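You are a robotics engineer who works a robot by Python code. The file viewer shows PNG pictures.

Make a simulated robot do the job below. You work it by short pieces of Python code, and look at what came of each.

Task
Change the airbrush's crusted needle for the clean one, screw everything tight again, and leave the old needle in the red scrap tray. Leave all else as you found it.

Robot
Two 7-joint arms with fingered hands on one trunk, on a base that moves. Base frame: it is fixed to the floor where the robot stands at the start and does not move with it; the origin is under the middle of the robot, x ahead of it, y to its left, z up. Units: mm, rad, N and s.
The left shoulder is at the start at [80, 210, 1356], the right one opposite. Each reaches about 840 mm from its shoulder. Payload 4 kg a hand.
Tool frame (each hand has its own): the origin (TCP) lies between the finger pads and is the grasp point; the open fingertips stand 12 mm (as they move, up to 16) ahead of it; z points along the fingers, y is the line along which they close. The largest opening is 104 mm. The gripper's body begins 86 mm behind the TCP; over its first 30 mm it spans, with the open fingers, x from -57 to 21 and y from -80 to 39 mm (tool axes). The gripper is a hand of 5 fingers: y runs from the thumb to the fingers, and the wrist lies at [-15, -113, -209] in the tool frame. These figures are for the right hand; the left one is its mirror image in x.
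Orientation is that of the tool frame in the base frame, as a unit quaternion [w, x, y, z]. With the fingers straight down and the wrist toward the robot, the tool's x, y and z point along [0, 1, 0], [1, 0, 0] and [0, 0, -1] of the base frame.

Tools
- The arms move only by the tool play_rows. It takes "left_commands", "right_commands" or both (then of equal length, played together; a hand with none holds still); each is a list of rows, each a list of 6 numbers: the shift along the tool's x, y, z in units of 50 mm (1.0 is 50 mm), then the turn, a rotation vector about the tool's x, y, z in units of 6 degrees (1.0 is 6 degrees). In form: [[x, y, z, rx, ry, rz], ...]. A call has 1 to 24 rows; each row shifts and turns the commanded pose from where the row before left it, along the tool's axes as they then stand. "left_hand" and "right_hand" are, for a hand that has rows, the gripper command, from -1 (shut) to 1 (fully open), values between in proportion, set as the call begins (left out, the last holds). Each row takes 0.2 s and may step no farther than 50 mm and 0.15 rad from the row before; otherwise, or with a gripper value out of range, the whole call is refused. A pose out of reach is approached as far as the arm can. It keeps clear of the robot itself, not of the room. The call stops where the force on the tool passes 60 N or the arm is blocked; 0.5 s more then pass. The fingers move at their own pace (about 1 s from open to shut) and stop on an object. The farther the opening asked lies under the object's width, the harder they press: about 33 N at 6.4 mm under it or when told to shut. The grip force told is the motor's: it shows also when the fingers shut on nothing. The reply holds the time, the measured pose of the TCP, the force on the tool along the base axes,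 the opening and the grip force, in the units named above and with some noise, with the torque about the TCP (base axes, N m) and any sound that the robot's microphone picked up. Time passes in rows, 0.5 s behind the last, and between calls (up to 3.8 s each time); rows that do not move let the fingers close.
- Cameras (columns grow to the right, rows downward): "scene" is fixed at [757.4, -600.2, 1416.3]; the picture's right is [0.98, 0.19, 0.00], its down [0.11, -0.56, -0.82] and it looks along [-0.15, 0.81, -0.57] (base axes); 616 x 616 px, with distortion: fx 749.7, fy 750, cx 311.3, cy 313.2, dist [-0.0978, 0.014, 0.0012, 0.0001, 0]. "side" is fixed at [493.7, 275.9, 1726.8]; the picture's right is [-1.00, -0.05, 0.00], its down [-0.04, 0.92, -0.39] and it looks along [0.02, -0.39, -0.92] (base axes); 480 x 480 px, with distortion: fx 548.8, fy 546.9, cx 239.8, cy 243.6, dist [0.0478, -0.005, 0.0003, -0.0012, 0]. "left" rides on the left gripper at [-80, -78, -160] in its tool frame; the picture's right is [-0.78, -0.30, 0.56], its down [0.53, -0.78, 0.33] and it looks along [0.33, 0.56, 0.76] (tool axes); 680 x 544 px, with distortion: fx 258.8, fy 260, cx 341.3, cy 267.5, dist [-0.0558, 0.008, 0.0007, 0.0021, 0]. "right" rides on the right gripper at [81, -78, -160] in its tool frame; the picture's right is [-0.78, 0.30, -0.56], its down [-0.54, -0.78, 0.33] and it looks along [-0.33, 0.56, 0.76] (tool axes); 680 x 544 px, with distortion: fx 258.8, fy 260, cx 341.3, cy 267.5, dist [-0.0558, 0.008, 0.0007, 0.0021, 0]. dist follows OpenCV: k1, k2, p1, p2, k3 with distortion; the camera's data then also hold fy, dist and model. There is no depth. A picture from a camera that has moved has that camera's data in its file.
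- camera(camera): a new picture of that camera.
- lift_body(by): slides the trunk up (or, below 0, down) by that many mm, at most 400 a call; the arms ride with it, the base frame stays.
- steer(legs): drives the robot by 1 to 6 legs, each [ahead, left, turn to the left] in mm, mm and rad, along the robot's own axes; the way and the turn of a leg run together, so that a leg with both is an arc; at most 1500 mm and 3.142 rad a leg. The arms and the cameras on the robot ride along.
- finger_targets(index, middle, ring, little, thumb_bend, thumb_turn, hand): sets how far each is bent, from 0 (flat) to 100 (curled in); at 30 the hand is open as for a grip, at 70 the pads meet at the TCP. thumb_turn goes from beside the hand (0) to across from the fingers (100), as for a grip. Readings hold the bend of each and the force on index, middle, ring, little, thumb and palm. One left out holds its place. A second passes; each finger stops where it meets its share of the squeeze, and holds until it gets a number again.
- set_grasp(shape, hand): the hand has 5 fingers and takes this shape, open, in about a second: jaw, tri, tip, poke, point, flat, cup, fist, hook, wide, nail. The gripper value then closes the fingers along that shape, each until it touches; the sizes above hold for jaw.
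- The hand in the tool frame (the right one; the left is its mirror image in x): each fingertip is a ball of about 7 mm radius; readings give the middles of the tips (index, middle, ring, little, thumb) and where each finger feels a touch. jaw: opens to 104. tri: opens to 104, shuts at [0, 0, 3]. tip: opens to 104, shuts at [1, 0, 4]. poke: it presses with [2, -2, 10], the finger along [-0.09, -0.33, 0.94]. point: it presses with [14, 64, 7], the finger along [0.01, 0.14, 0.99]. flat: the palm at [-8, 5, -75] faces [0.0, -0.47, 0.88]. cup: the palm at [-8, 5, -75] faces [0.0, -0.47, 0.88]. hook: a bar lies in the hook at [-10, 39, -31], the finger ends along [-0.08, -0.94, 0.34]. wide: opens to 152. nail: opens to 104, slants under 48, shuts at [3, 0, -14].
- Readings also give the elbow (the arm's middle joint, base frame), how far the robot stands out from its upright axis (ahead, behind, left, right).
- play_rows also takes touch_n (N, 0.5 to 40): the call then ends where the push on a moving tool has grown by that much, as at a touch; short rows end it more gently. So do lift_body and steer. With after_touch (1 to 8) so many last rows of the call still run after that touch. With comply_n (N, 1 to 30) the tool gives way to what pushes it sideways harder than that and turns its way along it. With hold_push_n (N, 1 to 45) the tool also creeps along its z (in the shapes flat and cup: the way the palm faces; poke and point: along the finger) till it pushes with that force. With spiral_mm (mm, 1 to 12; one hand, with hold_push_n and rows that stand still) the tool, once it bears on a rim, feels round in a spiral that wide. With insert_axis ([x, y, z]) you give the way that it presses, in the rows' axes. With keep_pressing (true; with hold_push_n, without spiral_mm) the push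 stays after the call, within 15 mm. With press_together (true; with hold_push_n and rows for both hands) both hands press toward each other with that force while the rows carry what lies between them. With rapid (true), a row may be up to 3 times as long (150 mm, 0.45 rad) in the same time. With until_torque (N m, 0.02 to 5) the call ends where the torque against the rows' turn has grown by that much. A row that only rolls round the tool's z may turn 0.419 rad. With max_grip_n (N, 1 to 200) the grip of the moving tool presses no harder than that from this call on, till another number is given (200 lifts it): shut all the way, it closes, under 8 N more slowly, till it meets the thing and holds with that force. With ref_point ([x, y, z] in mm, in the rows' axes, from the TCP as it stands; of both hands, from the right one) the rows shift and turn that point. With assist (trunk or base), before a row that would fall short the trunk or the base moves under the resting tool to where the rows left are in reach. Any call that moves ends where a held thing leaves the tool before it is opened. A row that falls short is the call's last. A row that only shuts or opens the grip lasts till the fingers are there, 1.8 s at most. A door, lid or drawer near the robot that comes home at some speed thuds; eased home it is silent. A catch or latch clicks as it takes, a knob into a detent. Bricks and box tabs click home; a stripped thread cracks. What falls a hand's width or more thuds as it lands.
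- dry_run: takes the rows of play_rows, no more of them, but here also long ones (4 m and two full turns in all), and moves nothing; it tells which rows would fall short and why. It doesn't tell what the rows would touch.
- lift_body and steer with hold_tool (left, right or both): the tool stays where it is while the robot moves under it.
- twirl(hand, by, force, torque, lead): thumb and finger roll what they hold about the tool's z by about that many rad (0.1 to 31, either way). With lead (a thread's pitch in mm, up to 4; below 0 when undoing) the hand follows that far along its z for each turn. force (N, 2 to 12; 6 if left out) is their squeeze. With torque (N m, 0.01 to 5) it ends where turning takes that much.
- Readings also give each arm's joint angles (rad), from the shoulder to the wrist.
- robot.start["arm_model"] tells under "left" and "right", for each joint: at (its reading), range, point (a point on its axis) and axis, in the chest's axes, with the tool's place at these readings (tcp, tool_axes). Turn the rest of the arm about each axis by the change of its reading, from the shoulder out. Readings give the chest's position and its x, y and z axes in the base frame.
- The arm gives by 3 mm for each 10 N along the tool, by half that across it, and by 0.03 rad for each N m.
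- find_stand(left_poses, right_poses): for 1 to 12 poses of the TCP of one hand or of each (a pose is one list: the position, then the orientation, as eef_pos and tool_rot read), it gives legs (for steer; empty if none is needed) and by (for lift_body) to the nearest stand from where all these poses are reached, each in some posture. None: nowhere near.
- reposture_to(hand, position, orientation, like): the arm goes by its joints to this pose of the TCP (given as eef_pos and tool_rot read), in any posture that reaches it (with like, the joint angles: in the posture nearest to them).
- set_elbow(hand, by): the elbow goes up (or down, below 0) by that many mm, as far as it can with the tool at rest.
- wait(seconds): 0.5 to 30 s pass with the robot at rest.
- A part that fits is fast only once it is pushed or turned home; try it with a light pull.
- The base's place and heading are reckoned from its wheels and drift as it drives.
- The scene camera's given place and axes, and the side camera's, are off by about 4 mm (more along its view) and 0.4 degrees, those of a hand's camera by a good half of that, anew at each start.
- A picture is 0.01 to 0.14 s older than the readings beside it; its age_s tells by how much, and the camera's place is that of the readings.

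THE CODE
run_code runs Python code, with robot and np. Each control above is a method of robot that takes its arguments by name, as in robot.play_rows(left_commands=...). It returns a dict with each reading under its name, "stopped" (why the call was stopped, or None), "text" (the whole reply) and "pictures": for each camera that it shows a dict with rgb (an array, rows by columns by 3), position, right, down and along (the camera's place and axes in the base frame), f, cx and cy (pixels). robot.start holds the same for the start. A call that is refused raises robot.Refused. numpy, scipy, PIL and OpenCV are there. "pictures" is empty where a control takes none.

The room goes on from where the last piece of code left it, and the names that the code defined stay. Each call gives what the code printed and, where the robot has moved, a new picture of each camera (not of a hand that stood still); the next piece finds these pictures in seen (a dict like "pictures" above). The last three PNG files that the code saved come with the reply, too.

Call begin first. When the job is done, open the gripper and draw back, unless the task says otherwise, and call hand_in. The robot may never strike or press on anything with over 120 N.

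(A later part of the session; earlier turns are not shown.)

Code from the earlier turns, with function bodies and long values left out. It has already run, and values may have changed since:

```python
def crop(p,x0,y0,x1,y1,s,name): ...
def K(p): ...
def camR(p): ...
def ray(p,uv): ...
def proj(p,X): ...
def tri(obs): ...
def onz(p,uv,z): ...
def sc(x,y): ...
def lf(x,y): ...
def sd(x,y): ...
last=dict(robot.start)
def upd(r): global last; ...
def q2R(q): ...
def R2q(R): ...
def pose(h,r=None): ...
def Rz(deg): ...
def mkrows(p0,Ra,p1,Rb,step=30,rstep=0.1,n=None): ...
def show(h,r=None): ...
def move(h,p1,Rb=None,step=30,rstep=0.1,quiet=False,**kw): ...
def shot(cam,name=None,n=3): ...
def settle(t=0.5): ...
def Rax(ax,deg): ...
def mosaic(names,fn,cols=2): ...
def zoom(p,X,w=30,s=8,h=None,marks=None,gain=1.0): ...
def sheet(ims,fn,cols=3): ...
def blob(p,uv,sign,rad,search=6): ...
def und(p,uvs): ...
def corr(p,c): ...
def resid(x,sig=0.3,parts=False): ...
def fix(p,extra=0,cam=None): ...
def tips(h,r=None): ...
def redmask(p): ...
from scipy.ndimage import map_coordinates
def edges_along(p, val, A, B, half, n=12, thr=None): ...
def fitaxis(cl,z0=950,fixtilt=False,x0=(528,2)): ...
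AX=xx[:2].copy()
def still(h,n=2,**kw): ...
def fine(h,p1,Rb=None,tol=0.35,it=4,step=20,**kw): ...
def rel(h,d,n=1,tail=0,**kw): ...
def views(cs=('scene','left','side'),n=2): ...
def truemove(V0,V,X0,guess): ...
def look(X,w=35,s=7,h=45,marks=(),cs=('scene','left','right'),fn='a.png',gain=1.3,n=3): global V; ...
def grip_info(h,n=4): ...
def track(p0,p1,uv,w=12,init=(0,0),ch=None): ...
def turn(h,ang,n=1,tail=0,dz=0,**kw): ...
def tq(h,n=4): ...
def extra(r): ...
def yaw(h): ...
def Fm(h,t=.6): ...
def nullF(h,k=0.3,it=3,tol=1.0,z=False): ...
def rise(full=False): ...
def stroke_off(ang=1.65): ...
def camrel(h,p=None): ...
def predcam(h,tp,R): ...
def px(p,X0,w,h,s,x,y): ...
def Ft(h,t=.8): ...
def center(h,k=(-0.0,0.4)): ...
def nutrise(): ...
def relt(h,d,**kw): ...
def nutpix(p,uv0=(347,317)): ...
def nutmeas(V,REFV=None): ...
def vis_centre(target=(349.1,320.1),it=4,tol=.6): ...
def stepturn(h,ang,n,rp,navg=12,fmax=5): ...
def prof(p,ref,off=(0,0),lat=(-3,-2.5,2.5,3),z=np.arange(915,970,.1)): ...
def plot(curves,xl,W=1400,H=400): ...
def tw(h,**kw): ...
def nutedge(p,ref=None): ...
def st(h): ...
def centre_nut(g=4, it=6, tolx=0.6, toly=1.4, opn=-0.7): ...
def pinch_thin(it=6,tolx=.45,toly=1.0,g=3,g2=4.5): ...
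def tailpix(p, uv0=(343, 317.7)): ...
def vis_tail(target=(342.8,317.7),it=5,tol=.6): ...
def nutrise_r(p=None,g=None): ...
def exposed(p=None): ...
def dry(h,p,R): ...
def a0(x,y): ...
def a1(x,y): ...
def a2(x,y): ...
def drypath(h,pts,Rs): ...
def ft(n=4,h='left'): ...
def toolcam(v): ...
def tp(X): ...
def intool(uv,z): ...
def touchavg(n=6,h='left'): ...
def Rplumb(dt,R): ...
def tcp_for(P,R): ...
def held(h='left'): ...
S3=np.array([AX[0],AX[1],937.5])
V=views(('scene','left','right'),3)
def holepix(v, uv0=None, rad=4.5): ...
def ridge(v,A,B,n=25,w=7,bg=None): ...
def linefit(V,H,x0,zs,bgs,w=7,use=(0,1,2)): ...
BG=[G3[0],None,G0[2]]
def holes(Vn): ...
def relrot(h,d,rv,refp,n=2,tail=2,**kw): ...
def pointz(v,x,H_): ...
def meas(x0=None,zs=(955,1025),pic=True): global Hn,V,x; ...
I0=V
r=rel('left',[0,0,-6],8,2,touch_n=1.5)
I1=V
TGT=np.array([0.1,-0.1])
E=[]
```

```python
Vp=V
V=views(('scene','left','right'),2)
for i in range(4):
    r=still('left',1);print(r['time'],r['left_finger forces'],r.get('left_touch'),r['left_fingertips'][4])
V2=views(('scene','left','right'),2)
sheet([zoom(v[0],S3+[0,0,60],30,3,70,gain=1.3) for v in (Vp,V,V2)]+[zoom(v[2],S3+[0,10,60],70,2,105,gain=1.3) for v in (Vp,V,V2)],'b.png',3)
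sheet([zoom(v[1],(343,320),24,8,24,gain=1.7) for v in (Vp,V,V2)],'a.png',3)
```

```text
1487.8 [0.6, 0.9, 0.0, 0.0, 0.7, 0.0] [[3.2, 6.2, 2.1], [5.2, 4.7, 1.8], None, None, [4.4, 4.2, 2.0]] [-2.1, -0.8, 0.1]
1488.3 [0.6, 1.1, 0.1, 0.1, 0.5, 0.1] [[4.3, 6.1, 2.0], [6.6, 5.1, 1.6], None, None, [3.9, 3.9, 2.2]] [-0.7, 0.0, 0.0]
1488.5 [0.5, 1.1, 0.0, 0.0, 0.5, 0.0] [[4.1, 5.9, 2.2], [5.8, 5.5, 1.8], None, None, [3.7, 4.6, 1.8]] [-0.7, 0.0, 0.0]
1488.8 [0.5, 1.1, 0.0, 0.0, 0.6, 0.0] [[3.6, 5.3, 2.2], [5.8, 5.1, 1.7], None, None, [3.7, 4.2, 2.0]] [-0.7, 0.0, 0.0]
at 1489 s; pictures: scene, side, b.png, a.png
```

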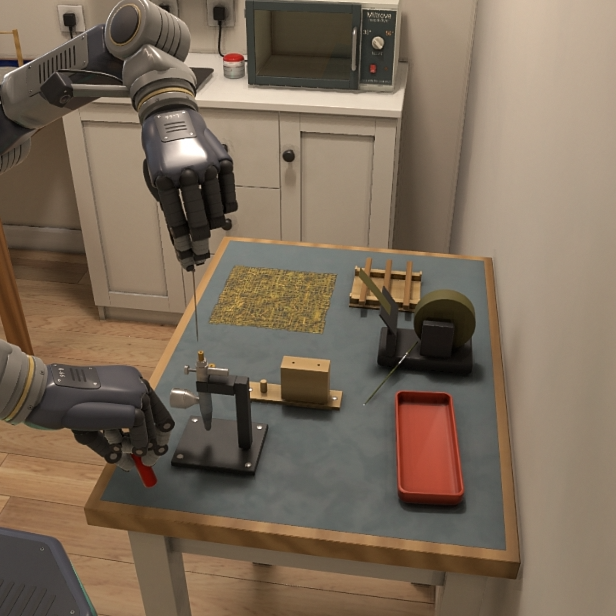

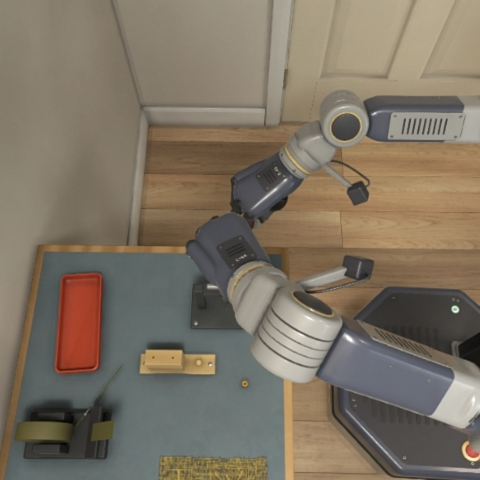

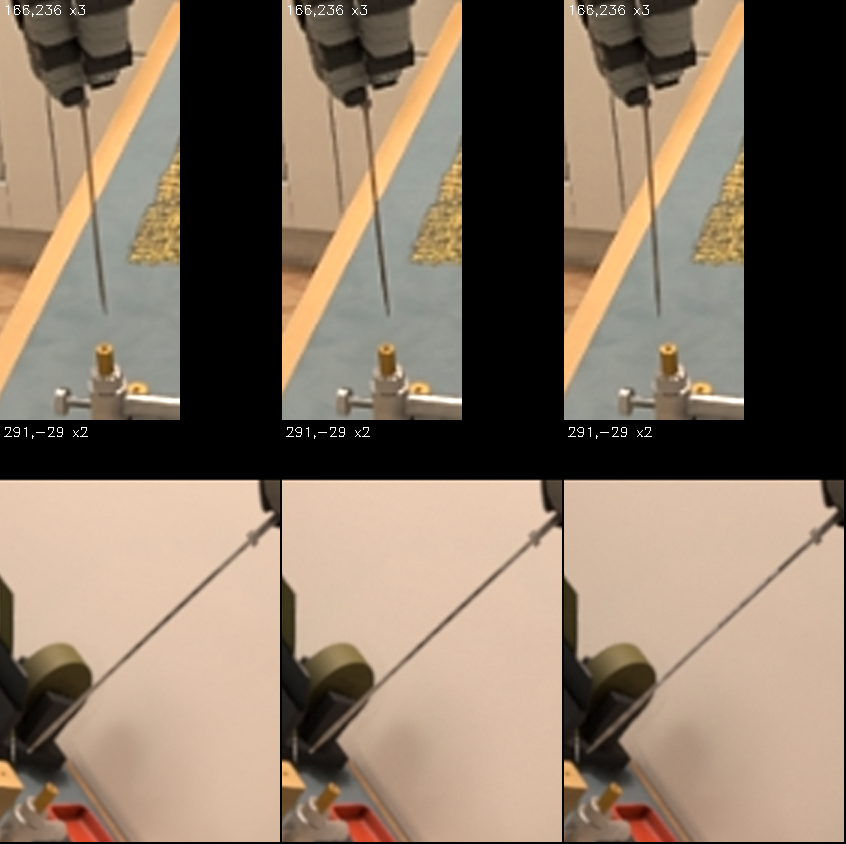

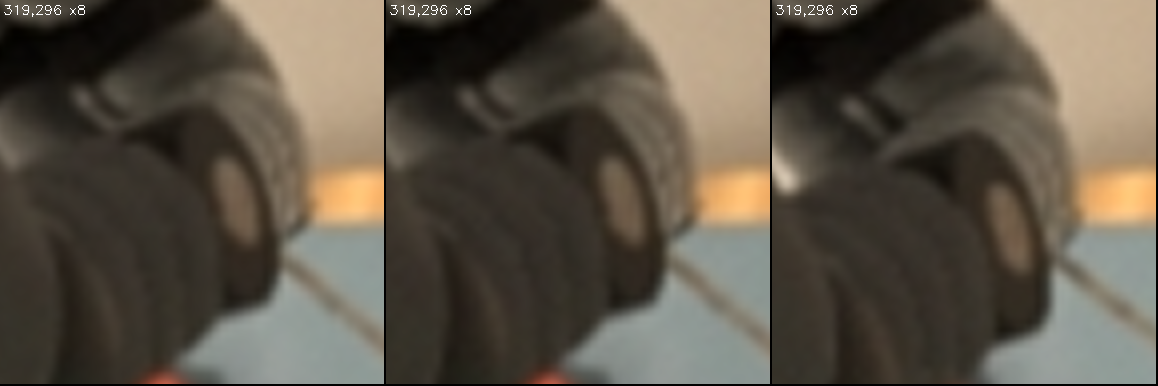

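```python
def Lx(x,z): z=np.atleast_1d(z);return np.c_[x[0]+x[2]*(z-937.5),x[1]+x[3]*(z-937.5),z]
def collarz(v,x,H_,zr):
    off=H_-proj(v,S3);z=np.arange(zr[0],zr[1],.1);U=proj(v,Lx(x,z))+off
    d=U[-1]-U[0];d/=np.linalg.norm(d);nn=np.array([-d[1],d[0]]);g=v['rgbf'].mean(2)
    def s(t): c=U+t*nn;return map_coordinates(g,[c[:,1],c[:,0]],order=1,mode='nearest')
    sc=np.linalg.norm(proj(v,Lx(x,z[len(z)//2])[0]+np.cross(ray(v,U[len(z)//2])[1],[0,0,1])/np.linalg.norm(np.cross(ray(v,U[len(z)//2])[1],[0,0,1])))-(U[len(z)//2]-off))
    a=(s(4.5*sc)+s(-4.5*sc)-s(1.7*sc)-s(-1.7*sc))/2
    from scipy.ndimage import gaussian_filter1d as g1
    b=g1(a,6);b=b-(np.roll(b,35)+np.roll(b,-35))/2;b[:35]=0;b[-35:]=0
    return z[b.argmax()],b.max()
import io,contextlib
def fit2(Vn,x0,zs=(952,1018),quiet=True):
    Hn=holes(Vn)
    with contextlib.redirect_stdout(io.StringIO()):
        x=x0
        for w in (12,7,5): x,pts=linefit(Vn,Hn,x,zs,BG,w=w,use=(0,2))
    zt=Vn[0]['poseL'][0][2]
    cz,q=collarz(Vn[2],x,Hn[2],(zt-30,zt-6))
    d=np.array([x[2],x[3],1]);d/=np.linalg.norm(d);Cq=Lx(x,cz)[0]
    return x,Cq,d,q
x,Cq,d,q=fit2(I1,np.array([AX[0],AX[1],0,0]));print(x,Cq,q);LC=(Cq[2]-937.5)/d[2];print('collar to point',LC)
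def state(Vn,x0,**kw):
    x,Cq,d,q=fit2(Vn,x0,**kw);Pn=Cq-LC*d
    print('point',(Pn-S3).round(2),'tilt',np.degrees(np.arctan(x[2:])).round(1),'collar',Cq.round(1),round(q),'tcp',Vn[0]['poseL'][0]);return x,Pn
state(I0,np.array([AX[0],AX[1],0,0]))
xg=np.array([AX[0]-7,AX[1]+18,.07,-.17])
for v in (Vp,V,V2): xg,Pn=state(v,xg)
sheet([zoom(v,S3+[0,10,50],60,3,70,gain=1.3,marks=[proj(v,Pn)+h-proj(v,S3)]) for v,h in zip(V2,holes(V2))],'b.png',3)
```

```text
[529.865   1.72    0.001  -0.002] [ 529.915    1.512 1036.4  ] 43.70509805941385
collar to point 98.90023028064724
point [ 0.68 -0.09  2.11] tilt [ 0.2 -0.7] collar [ 530.     0.4 1038.5] 34 tcp [ 522.9    4.8 1055.7]
point [-4.5  15.23  1.91] tilt [ 3.1 -8.4] collar [ 529.7    2.3 1037.1] 34 tcp [ 522.2    4.8 1051.5]
point [-4.12 15.47  1.93] tilt [ 2.9 -8.6] collar [ 529.8    2.4 1037.1] 34 tcp [ 522.2    4.8 1051.5]
point [-7.55 14.46  2.15] tilt [ 4.7 -7.9] collar [ 529.3    2.6 1037.3] 35 tcp [ 522.2    4.8 1051.5]
at 1489 s; pictures: b.png
```

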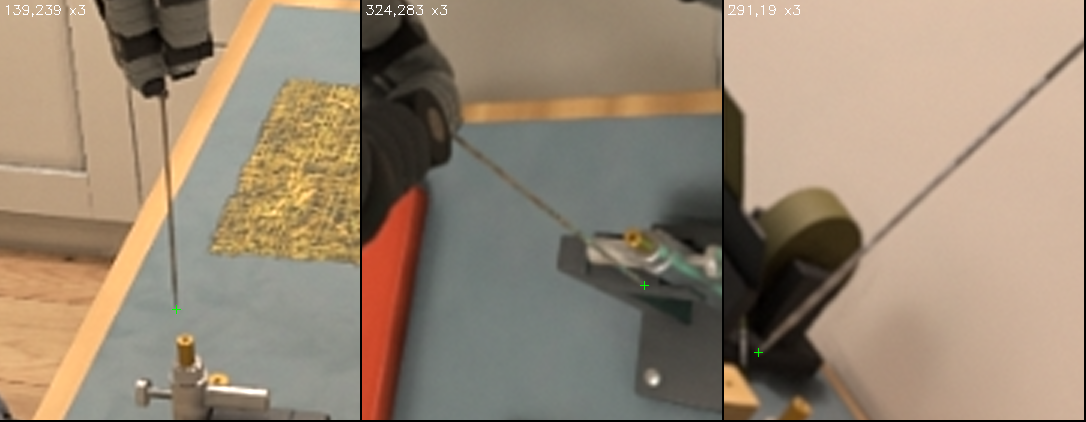

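```python
def st2(pr=True):
    global xg,Pn,V
    V=views(('scene','left','right'),2);xg,Pn=state(V,xg);ff=last['left_finger forces']
    print('   t',last['time'],'ff',ff[0],ff[1],ff[4],'thumb',last['left_fingertips'][4]);return Pn-S3
def shift(d,n=1,tail=1):
    global xg
    d=np.array(d,float);r=rel('left',d,n,tail);xg=xg+np.r_[d[:2]-xg[2:]*d[2],0,0];return r
shift([7.5,-14.5,2],6,2)
for i in range(6):
    st2();still('left',1)
e=st2()
```

```text
point [-1.04  0.18  4.36] tilt [ 4.7 -7.9] collar [ 535.9  -11.7 1039.5] 38 tcp [ 529.5   -9.6 1053.4]
   t 1490.6 ff 0.5 1.0 0.6 thumb [-0.7, 0.0, 0.0]
point [-1.04 -0.26  5.04] tilt [ 4.7 -7.8] collar [ 535.8  -12.  1040.2] 44 tcp [ 529.4   -9.6 1053.6]
   t 1490.9 ff 0.4 1.0 0.6 thumb [-0.7, 0.0, 0.0]
point [-1.05 -0.15  4.85] tilt [ 4.7 -7.8] collar [ 535.8  -12.  1040. ] 41 tcp [ 529.4   -9.5 1053.5]
   t 1491.2 ff 0.6 1.0 0.5 thumb [-0.7, 0.0, 0.0]
point [-1.1  -0.1   4.85] tilt [ 4.7 -7.9] collar [ 535.8  -12.  1040. ] 37 tcp [ 529.4   -9.5 1053.4]
   t 1491.5 ff 0.5 0.9 0.7 thumb [-0.7, 0.0, 0.0]
point [-1.13 -0.11  4.85] tilt [ 4.7 -7.9] collar [ 535.8  -12.  1040. ] 39 tcp [ 529.4   -9.5 1053.4]
   t 1491.8 ff 0.4 0.9 0.6 thumb [-0.7, 0.0, 0.0]
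point [-1.12 -0.1   4.85] tilt [ 4.7 -7.9] collar [ 535.8  -12.  1040. ] 38 tcp [ 529.4   -9.5 1053.4]
   t 1492.1 ff 0.5 0.9 0.6 thumb [-0.7, 0.0, 0.0]
point [-1.08 -0.07  4.85] tilt [ 4.7 -7.9] collar [ 535.8  -11.9 1040. ] 36 tcp [ 529.4   -9.5 1053.4]
   t 1492.4 ff 0.5 1.0 0.6 thumb [-0.7, 0.0, 0.0]
at 1492 s; pictures: scene, left, side
```

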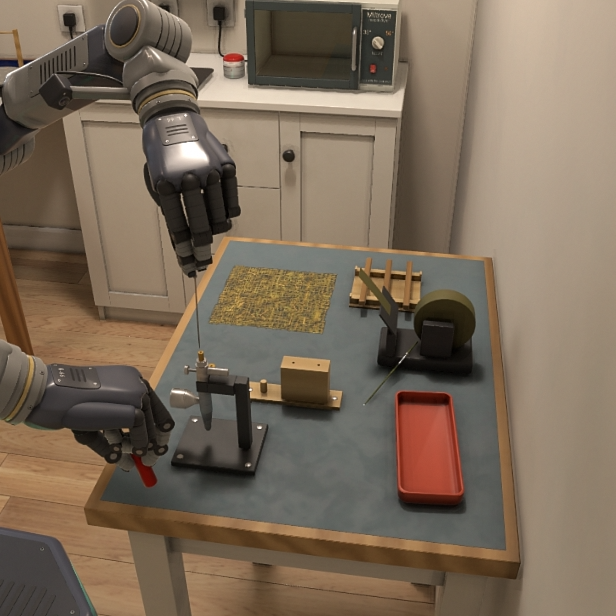

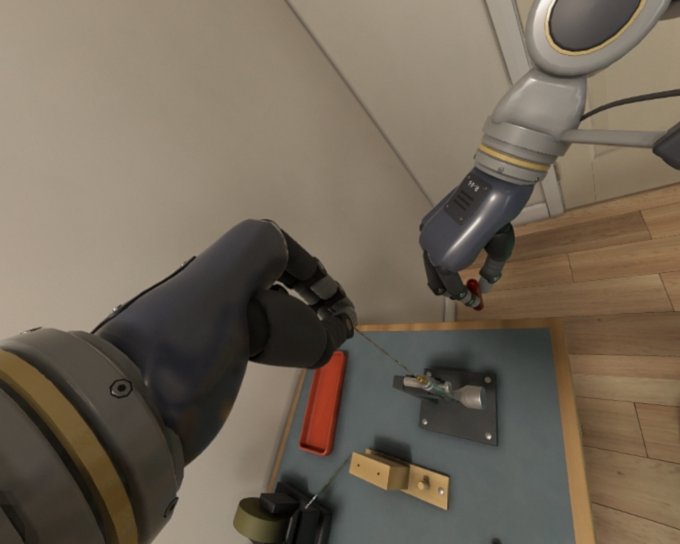

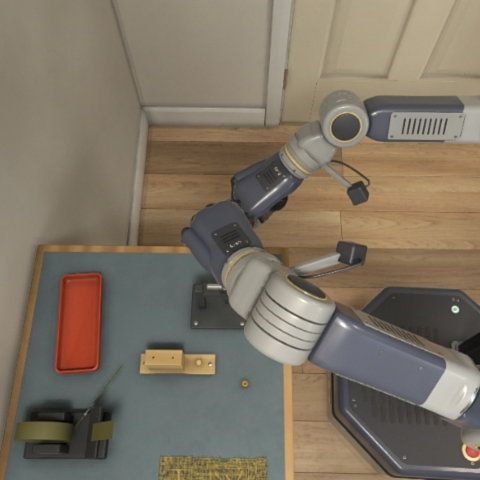

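```python
TG=np.array([0.1,-0.1]);ok=False
e=st2()
for i in range(12):
    lat=e[:2]-TG;L=np.linalg.norm(lat)
    if L>4 or last['left_finger forces'][1]<.3: print('changed');break
    if e[2]<-0.9 and L<1.2: ok=True;print('in');break
    if e[2]<0.35 and L>.6: d=np.r_[0,0,1.0];print('on rim, lift')
    elif L<.42 and e[2]<2.0: d=np.r_[-.3*lat,-(e[2]+1.5)];print('step in')
    elif e[2]>2.0: d=np.r_[-.8*lat,-(e[2]-1.4)]
    else: d=np.r_[-.6*lat,max(0,1.1-e[2])*.7]
    print('move',d.round(2));shift(d,1,2);e=st2()
sheet([zoom(v,S3+[0,0,5],16,11,20,gain=1.3) for v in V],'a.png',3)
```

```text
point [-1.07 -0.08  4.85] tilt [ 4.7 -7.9] collar [ 535.8  -11.9 1040. ] 37 tcp [ 529.4   -9.5 1053.4]
   t 1492.4 ff 0.5 1.0 0.6 thumb [-0.7, 0.0, 0.0]
move [ 0.94 -0.02 -3.45]
point [ 0.5  -0.39  2.25] tilt [ 4.5 -8. ] collar [ 537.   -12.5 1037.4] 37 tcp [ 532.4  -11.1 1051.2]
   t 1493.1 ff 0.5 1.0 0.7 thumb [-0.7, 0.0, 0.0]
move [-0.32  0.23 -0.85]
point [ 0.66 -0.81  1.64] tilt [ 4.4 -7.9] collar [ 537.1  -12.8 1036.8] 37 tcp [ 530.9  -11.3 1050.7]
   t 1493.8 ff 0.4 1.0 0.6 thumb [-0.7, 0.0, 0.0]
move [-0.34  0.43  0.  ]
point [0.35 0.73 0.64] tilt [ 4.4 -8. ] collar [ 536.8  -11.3 1035.8] 40 tcp [ 530.2   -9.8 1049.2]
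   t 1494.5 ff 0.5 1.0 0.6 thumb [-0.7, 0.0, 0.0]
move [-0.15 -0.5   0.32]
point [-0.7   0.01  1.16] tilt [ 4.6 -7.9] collar [ 536.   -12.  1036.3] 32 tcp [ 530.1  -10.6 1049.4]
   t 1495.2 ff 0.6 1.1 0.5 thumb [-0.7, 0.0, 0.0]
move [ 0.48 -0.06  0.  ]
point [-0.66  0.04  1.05] tilt [ 4.6 -7.9] collar [ 536.1  -11.9 1036.2] 36 tcp [ 530.2  -10.5 1049.3]
   t 1495.9 ff 0.5 1.1 0.5 thumb [-0.7, 0.0, 0.0]
move [ 0.45 -0.08  0.03]
point [ 0.79 -0.2   1.44] tilt [ 4.4 -8. ] collar [ 537.2  -12.3 1036.6] 40 tcp [ 531.5  -11.  1049.7]
   t 1496.6 ff 0.5 0.9 0.6 thumb [-0.7, 0.0, 0.0]
move [-0.42  0.06  0.  ]
point [-0.51  0.24  1.85] tilt [ 4.6 -7.9] collar [ 536.1  -11.8 1037. ] 38 tcp [ 529.6   -9.2 1050. ]
   t 1497.3 ff 0.6 1.0 0.5 thumb [-0.7, 0.0, 0.0]
move [ 0.37 -0.2   0.  ]
point [-0.47  0.12  1.75] tilt [ 4.6 -7.9] collar [ 536.2  -11.8 1036.9] 37 tcp [ 529.6   -9.2 1050. ]
   t 1498.0 ff 0.5 1.0 0.5 thumb [-0.7, 0.0, 0.0]
move [ 0.34 -0.13  0.  ]
point [0.83 0.09 1.16] tilt [ 4.4 -8. ] collar [ 537.3  -12.1 1036.3] 37 tcp [ 531.2  -10.6 1050.4]
   t 1498.9 ff 0.5 0.9 0.7 thumb [-0.7, 0.0, 0.0]
move [-0.44 -0.12  0.  ]
point [-0.77 -0.08  1.05] tilt [ 4.6 -7.9] collar [ 536.   -12.  1036.2] 36 tcp [ 530.3   -9.9 1049.8]
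   t 1499.5 ff 0.5 1.0 0.6 thumb [-0.7, 0.0, 0.0]
move [ 0.52 -0.01  0.04]
point [-0.34  0.22  1.65] tilt [ 4.6 -7.9] collar [ 536.4  -11.8 1036.8] 38 tcp [ 530.5   -9.8 1049.9]
   t 1500.2 ff 0.4 0.9 0.6 thumb [-0.7, 0.0, 0.0]
move [ 0.26 -0.19  0.  ]
point [1.1  0.07 1.95] tilt [ 4.4 -8. ] collar [ 537.5  -12.  1037.1] 36 tcp [ 531.5  -10.9 1051.2]
   t 1500.9 ff 0.5 1.0 0.6 thumb [-0.7, 0.0, 0.0]
at 1501 s; pictures: scene, side, a.png
```

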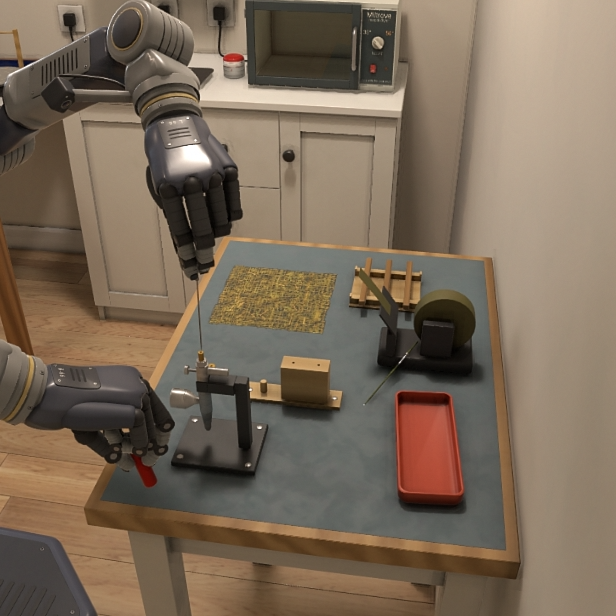

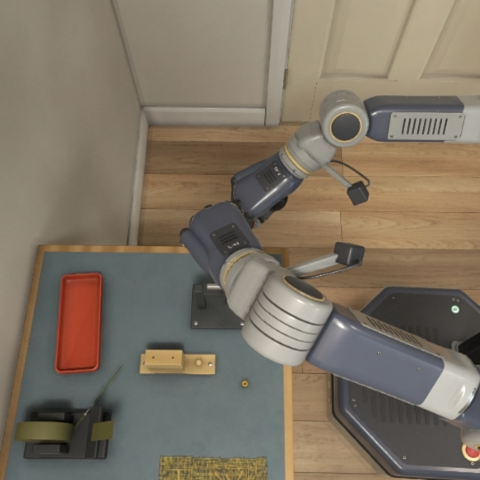

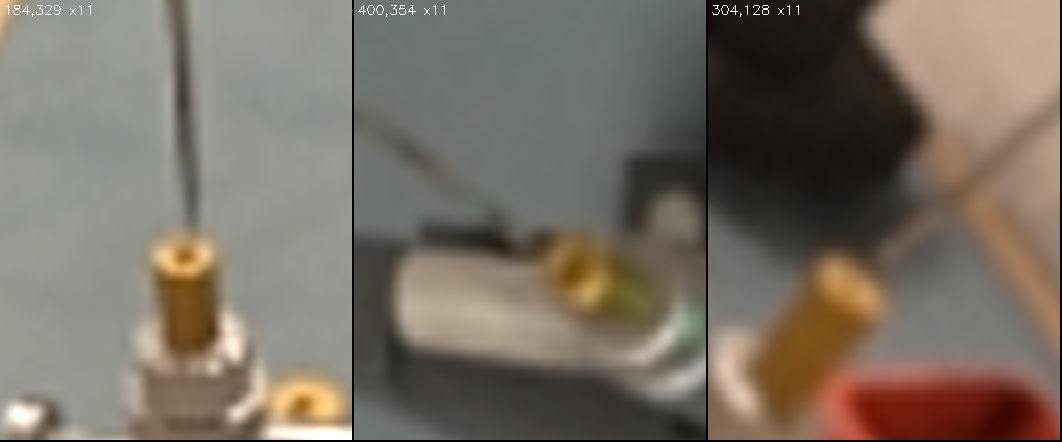

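```python
print(last['left_joint angles'],last['chest position'])
r=upd(robot.lift_body(by=2));print(extra(r),r['chest position'],r['left_joint angles'],pose('right')[0]);e=st2()
r=upd(robot.lift_body(by=-2));print(extra(r),r['chest position'],r['left_joint angles'],pose('right')[0]);e=st2()
print(holes(V))
```

```text
[-0.162, 0.466, -0.045, 1.545, 0.642, -1.326, -0.782] [2.8, 0.8, 1356.6]
[] [2.8, 0.8, 1356.6] [-0.162, 0.466, -0.047, 1.55, 0.642, -1.332, -0.777] [ 496.4 -112.5  893.2]
point [ 1.64 -1.57  7.92] tilt [ 4.3 -7.9] collar [ 537.9  -13.6 1043.1] 38 tcp [ 530.8  -10.1 1052.8]
   t 1501.7 ff 0.5 1.0 0.6 thumb [-0.7, 0.0, 0.0]
[] [2.7, 0.8, 1356.6] [-0.162, 0.464, -0.047, 1.546, 0.642, -1.326, -0.782] [ 497.3 -112.2  891.3]
point [ 0.25 -0.19  1.5 ] tilt [ 4.5 -8.1] collar [ 536.9  -12.5 1036.6] 40 tcp [ 531.1   -9.8 1051.4]
   t 1502.5 ff 0.4 1.0 0.6 thumb [-0.7, 0.0, 0.0]
[array([200.21 , 351.828]), array([419.26 , 378.844]), array([316.182, 153.696])]
at 1502 s; pictures: scene, side
```

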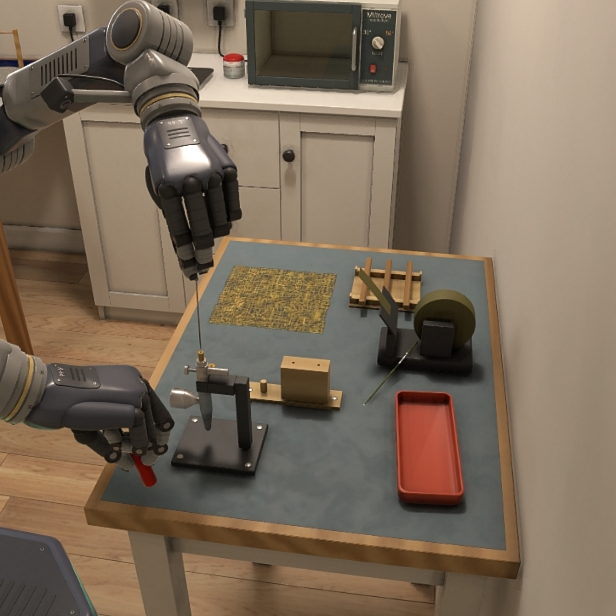

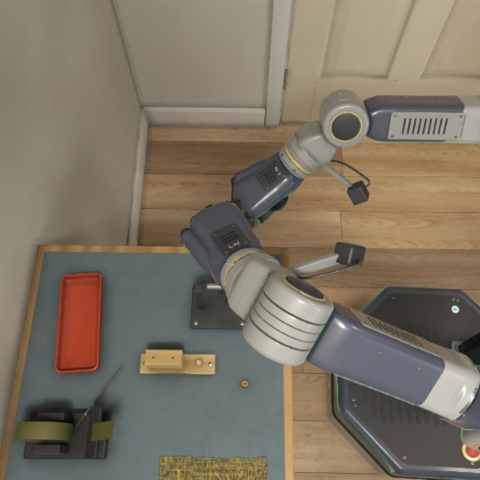

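```python
shift([0,0,-2.6],1,1);e=st2()
if e[2]>0.4: still('left',1);e=st2()
sheet([zoom(v,S3+[0,0,5],16,11,20,gain=1.3) for v in V],'a.png',3)
if e[2]>-0.5 and np.linalg.norm(e[:2]-TG)>.65: shift([0,0,2],1,1);print('lifted');e=st2()
```

```text
point [ 0.54 -0.21  0.1 ] tilt [ 4.5 -8.2] collar [ 537.1  -12.6 1035.2] 38 tcp [ 531.4  -10.4 1048.1]
   t 1503.0 ff 0.5 1.0 0.6 thumb [-0.7, 0.0, 0.0]
at 1503 s; pictures: scene, side, a.png
```

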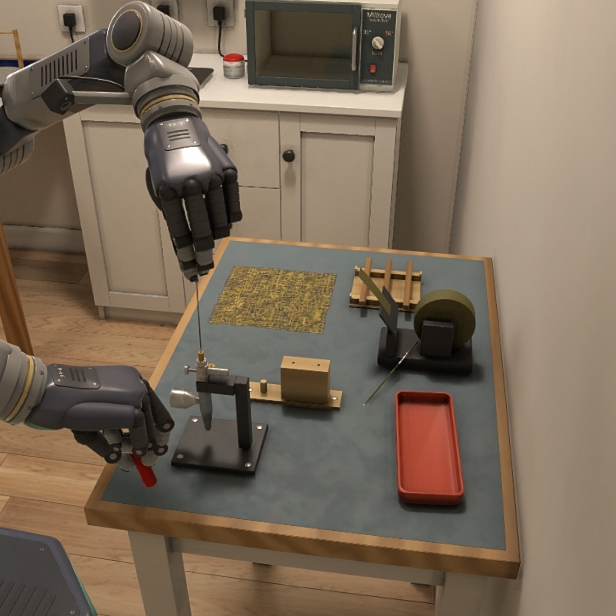

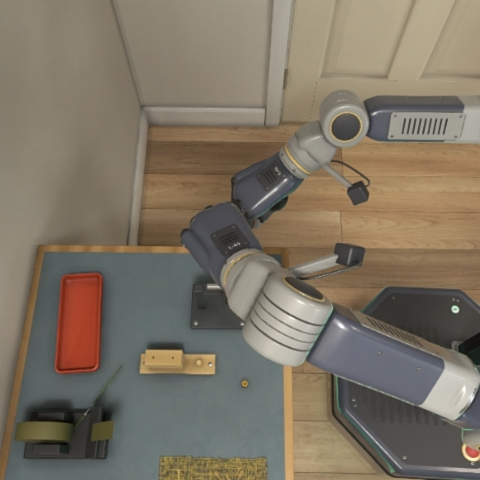

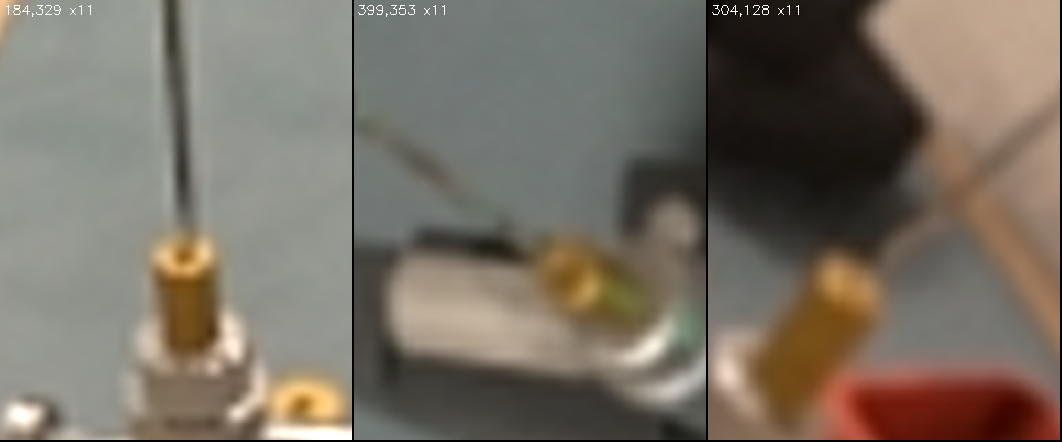

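```python
Vq=V
e=st2()
def hand_vs_collar(A,B):
    pa,pb=A[0]['poseL'],B[0]['poseL']
    Xa=pa[0]+pa[1]@[3,14,-8];ua=proj(A[0],Xa);ini=proj(B[0],pb[0]+pb[1]@[3,14,-8])-ua
    return track(A[0],B[0],ua,7,init=ini),ini
d,ini=hand_vs_collar(V2,V);print(d,ini)
_,C0,_,_=fit2(V2,np.array([AX[0]-7.5,AX[1]+14.5,.08,-.14]));_,C1,_,_=fit2(V,xg)
print('collar px shift',proj(V[0],C1)-proj(V[0],C0))
sheet([zoom(v[1],(338,314),18,10,18,gain=2.0) for v in (V2,Vq,V)]+[zoom(v[0],proj(v[0],c),18,10,18,gain=1.4) for v,c in ((V2,C0),(Vq,C1),(V,C1))],'a.png',3)
```

```text
point [ 0.55 -0.21  0.1 ] tilt [ 4.5 -8.2] collar [ 537.1  -12.6 1035.2] 37 tcp [ 531.4  -10.4 1048.1]
   t 1503.0 ff 0.5 1.0 0.6 thumb [-0.7, 0.0, 0.0]
[ 3.57  10.462] [ 4.462 11.841]
collar px shift [ 2.94 10.56]
at 1503 s; pictures: a.png
```

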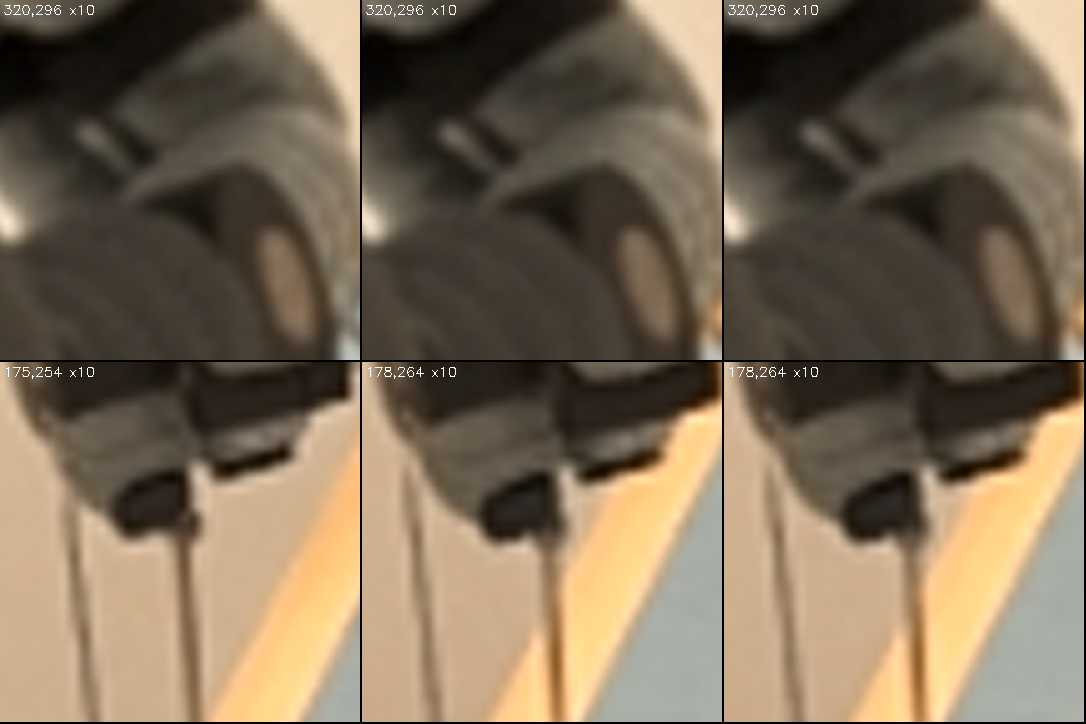

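```python
def slid(): 
    d=track(Vq[1],V[1],(329.5,310),3,init=(0,0));print('   tail top shift px',d);return np.linalg.norm(d)
shift([-.15,0.05,-1.5],1,1);e=st2();s=slid()
if e[2]>-0.6 and s<.35:
    shift([0,0,-1],1,1);e=st2();s=slid()
sheet([zoom(v,S3+[0,0,5],16,11,20,gain=1.3) for v in V],'a.png',3)
if e[2]>-0.6 and s>.35: shift([0,0,2],1,1);print('lifted');e=st2()
```

```text
point [ 0.77 -0.52 -1.87] tilt [ 4.5 -8.3] collar [ 537.4  -13.1 1033.2] 42 tcp [ 530.8  -11.2 1045.7]
   t 1503.5 ff 0.5 0.9 0.6 thumb [-0.7, 0.0, 0.0]
   tail top shift px [0.126 0.126]
at 1503 s; pictures: scene, side, a.png
```

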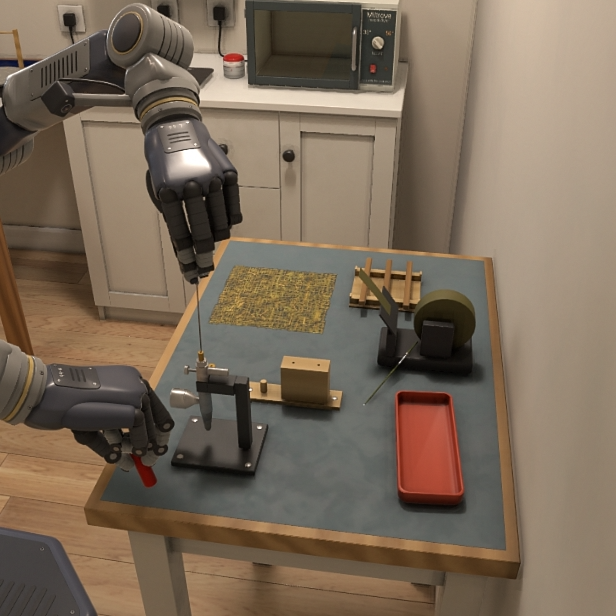

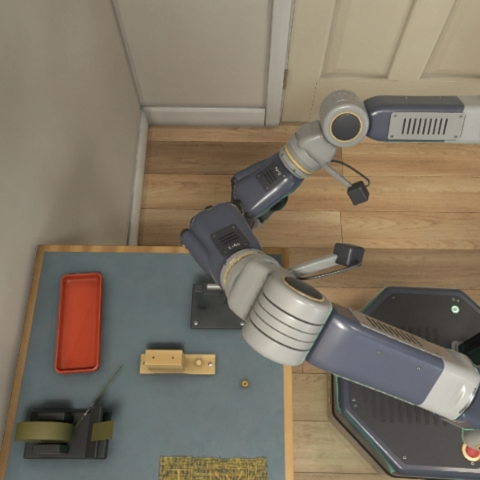

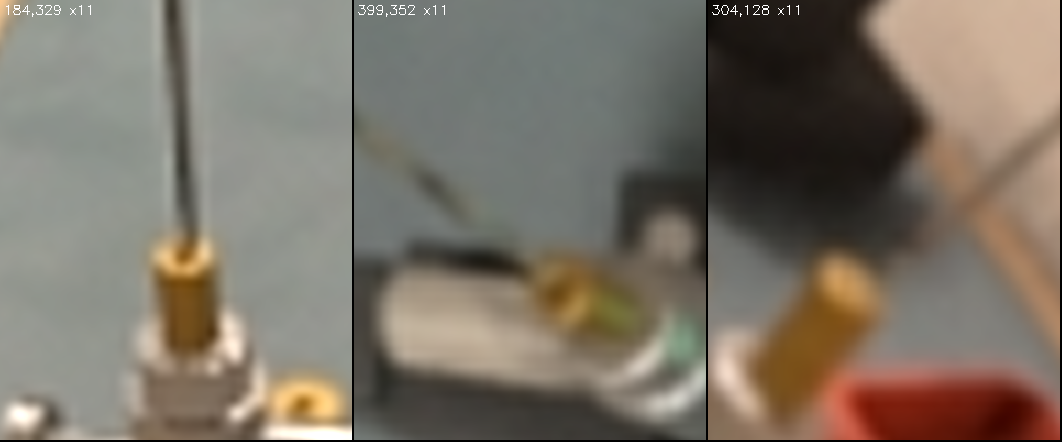

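```python
def pivot(d,n):
    global xg
    d=np.array(d,float);r=rel('left',d,n,1);xg=xg+np.r_[0,0,d[:2]/108];return r
pivot([-4,7,-3],4);e=st2();s=slid()
if e[2]<-2.5 and np.linalg.norm(e[:2])<1.6:
    pivot([-4.3,7.8,-4],4);e=st2();s=slid()
sheet([zoom(v,S3+[0,0,5],16,11,20,gain=1.3) for v in V]+[zoom(V[1],(338,314),16,11,20,gain=2.0)],'a.png',4)
```

```text
point [-0.32  0.26 -6.18] tilt [ 2.8 -4.5] collar [ 533.4   -5.9 1029.8] 37 tcp [ 526.5   -2.3 1043.8]
   t 1504.8 ff 0.6 1.0 0.6 thumb [-0.7, 0.0, 0.0]
   tail top shift px [0.232 0.935]
point [ -0.38  -0.22 -10.69] tilt [ 0.6 -0.6] collar [ 529.5    0.3 1025.7] 36 tcp [ 520.5    4.2 1039. ]
   t 1505.9 ff 0.6 1.1 0.6 thumb [-0.7, 0.0, 0.0]
   tail top shift px [-0.114  1.512]
at 1506 s; pictures: scene, left, side, a.png
```

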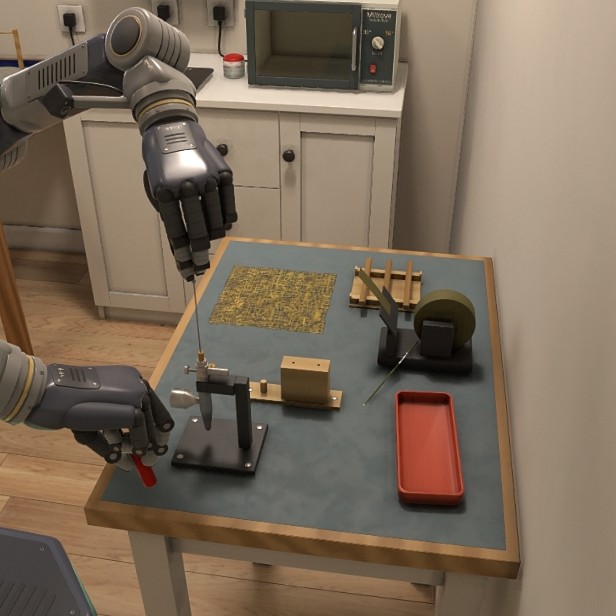

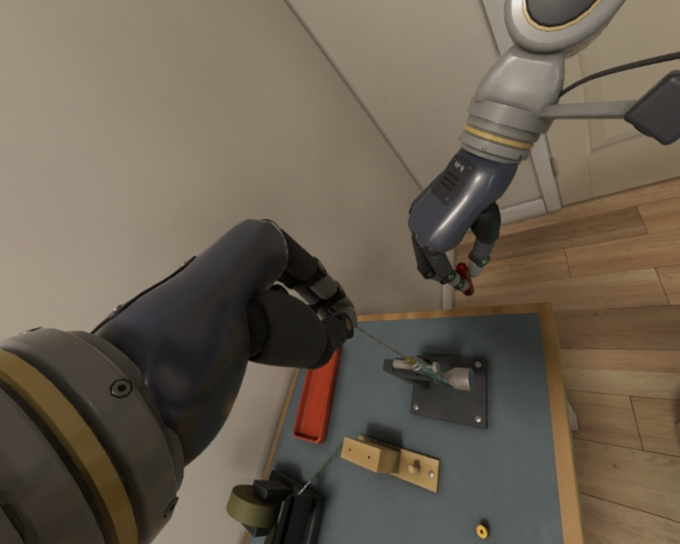

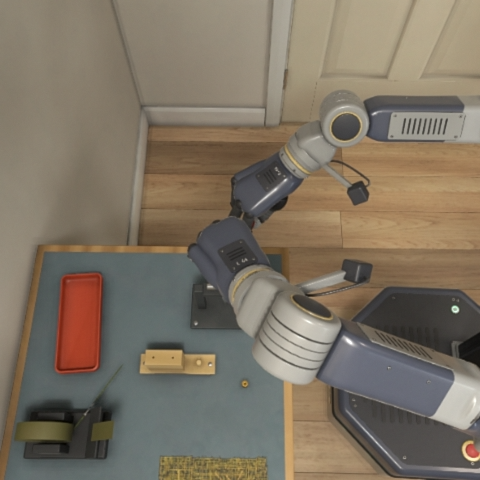

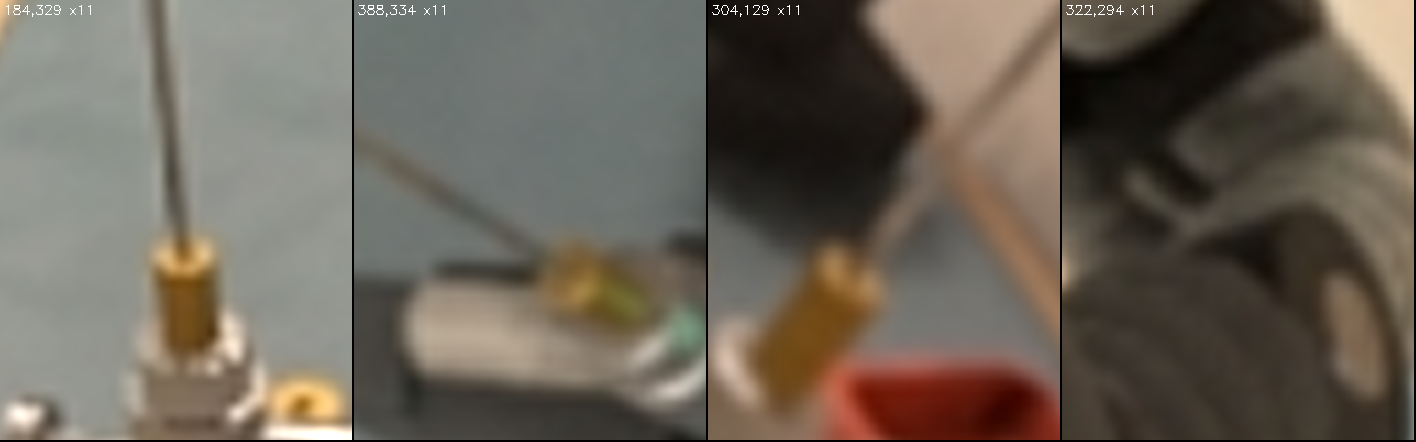

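```python
def st3():
    global xg,V
    V=views(('scene','left','right'),2);zt=pose('left')[0][2]
    xg,Pn=state(V,np.r_[AX[0],AX[1],xg[2:]*.5],zs=(942,zt-18));ff=last['left_finger forces'];Cq=Lx(xg,Pn[2]+LC)[0]
    print('   t',last['time'],'ff',ff[0],ff[1],ff[4],'F',last['left_contact_force'],'tcp-collar',round(zt-Cq[2],1),'collar off',(Cq[:2]-S3[:2]).round(2));return Cq
Cq=np.array([529.5,.3,1025.7])
for k in range(5):
    dl=-.6*(Cq[:2]-S3[:2]-[.3,-.2])
    r=rel('left',np.r_[np.clip(dl,-1,1),-15],8,1,touch_n=2.5);Cq=st3();s=slid()
    if r['stopped'] or pose('left')[0][2]-Cq[2]<11: print(r['stopped']);break
sheet([zoom(v,S3+[0,0,15],22,7,28,gain=1.3) for v in V]+[zoom(V[1],(338,314),22,7,28,gain=2.0)],'a.png',4)
```

```text
point [  0.13  -0.01 -25.79] tilt [ 0.5 -0.7] collar [ 529.9    0.4 1010.6] 38 tcp [ 521.8    5.4 1024.9]
   t 1508.1 ff 0.6 1.1 0.5 F [0.0, 0.2, 0.4] tcp-collar 14.3 collar off [ 1.07 -1.26]
   tail top shift px [-0.32   1.362]
point [  0.53  -0.44 -40.79] tilt [-0.7 -0.1] collar [528.2   1.1 995.6] 39 tcp [ 521.     6.4 1008.4]
   t 1510.4 ff 0.7 1.2 0.6 F [-1.2, -0.9, 0.2] tcp-collar 12.8 collar off [-0.71 -0.53]
   tail top shift px [0.305 1.669]
point [  0.72  -0.85 -56.4 ] tilt [-0.2  0.4] collar [529.2   1.5 980. ] 40 tcp [520.9   5.8 994.4]
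   t 1512.4 ff 0.6 1.2 0.6 F [-0.5, 0.5, -0.4] tcp-collar 14.4 collar off [ 0.35 -0.15]
   tail top shift px [0.194 1.74 ]
point [  1.09  -1.64 -65.89] tilt [-0.9  0.5] collar [528.5   0.8 970.5] 40 tcp [521.6   7.2 983.3]
   t 1514.4 ff 0.0 1.1 0.0 F [0.4, 0.2, -0.5] tcp-collar 12.8 collar off [-0.42 -0.83]
   tail top shift px [0.336 0.87 ]
stopped in row 8 (left hand): the held thing left the tool; the commanded pose is now the measured one
at 1514 s; pictures: scene, left, side, a.png
```

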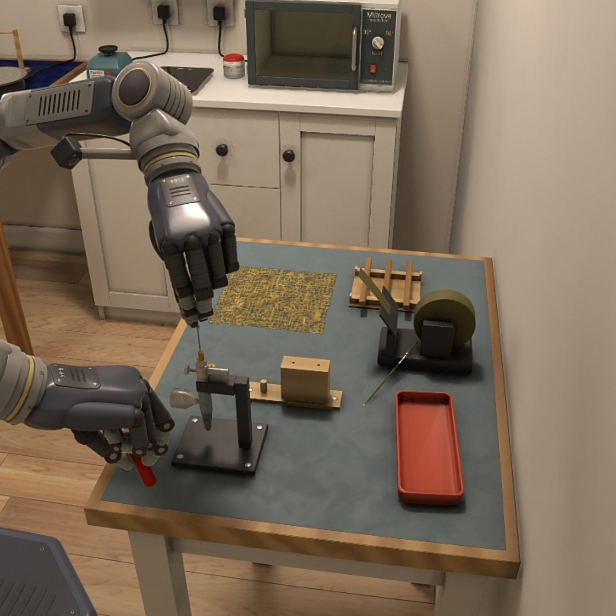

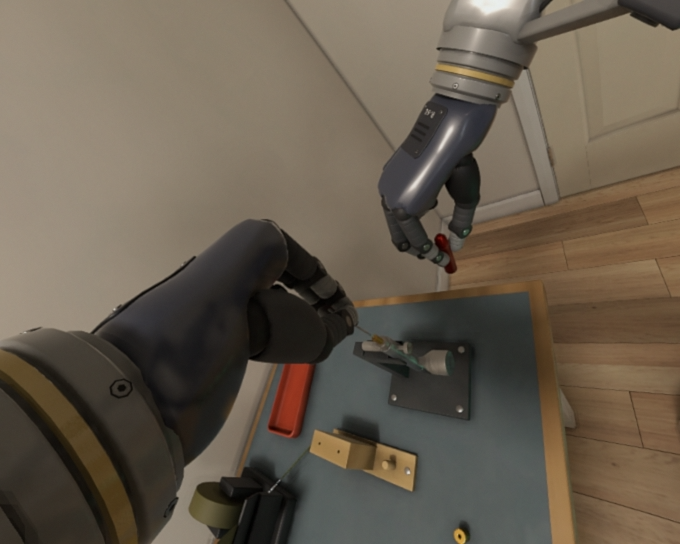

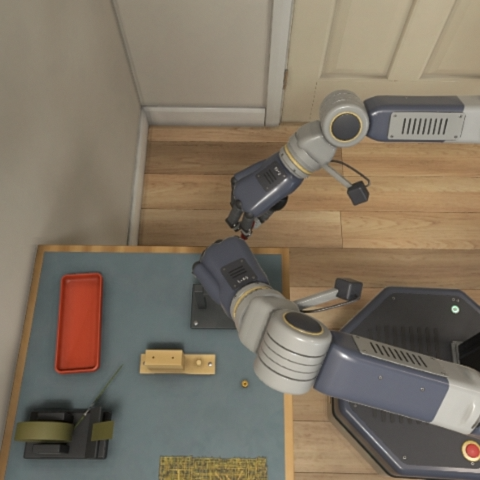

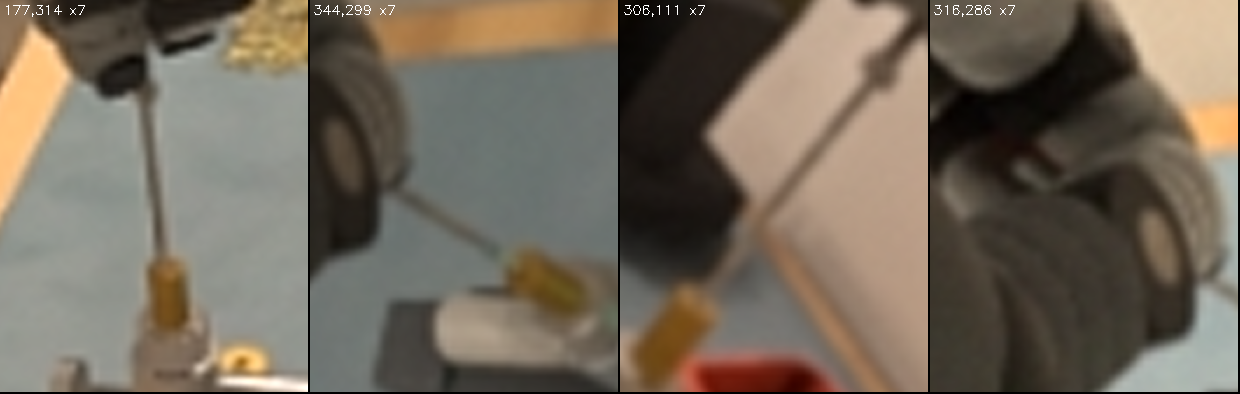

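```python
touchavg(3);Cq=st3()
for dz in (-14,-10):
    r=rel('left',np.r_[np.clip(-.5*(Cq[:2]-S3[:2]-[.3,-.2]),-.6,.6),dz],8,1,touch_n=2.5);print(r['stopped'])
    if dz==-14: Cq=st3()
touchavg(3);print(pose('left')[0])
V=views(('scene','left','right'),2)
sheet([zoom(v,S3+[0,0,10],22,7,28,gain=1.3) for v in V]+[zoom(V[1],(338,314),22,7,28,gain=2.0)],'a.png',4)
```

```text
code100:9: RuntimeWarning: Mean of empty slice
  print('t',r['time'],'touch',np.nanmean(a,0).round(1).tolist(),'ff',np.mean(b,0)[[0,1,4]].round(2),'bend',r[h+'_bend'],r['stopped'])
t 1515.2 touch [[nan, nan, nan], [6.3, 6.2, 1.7], [nan, nan, nan]] ff [0.07 0.97 0.  ] bend [67.0, 71.0, 95.0, 96.0, 73.0, 100.0] None
point [  1.05  -1.36 -65.79] tilt [-0.8  0.3] collar [528.5   0.7 970.6] 39 tcp [521.7   7.2 983.5]
   t 1515.2 ff 0.0 0.9 0.0 F [0.4, 0.9, -0.5] tcp-collar 12.9 collar off [-0.38 -0.91]
None
point [  3.53  -4.96 -78.7 ] tilt [-2.1  2.9] collar [528.7   1.7 957.5] 42 tcp [522.    9.  969.3]
   t 1517.2 ff 2.0 1.1 0.0 F [-0.3, -1.9, 0.5] tcp-collar 11.6 collar off [-0.13  0.07]
None
t 1520.1 touch [[1.6, 6.7, 2.8], [6.3, 5.6, 1.9], [nan, nan, nan]] ff [1.63 1.13 0.03] bend [67.0, 71.0, 95.0, 96.0, 74.0, 100.0] None
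[522.2   6.  959.4]
at 1520 s; pictures: scene, left, side, a.png
```

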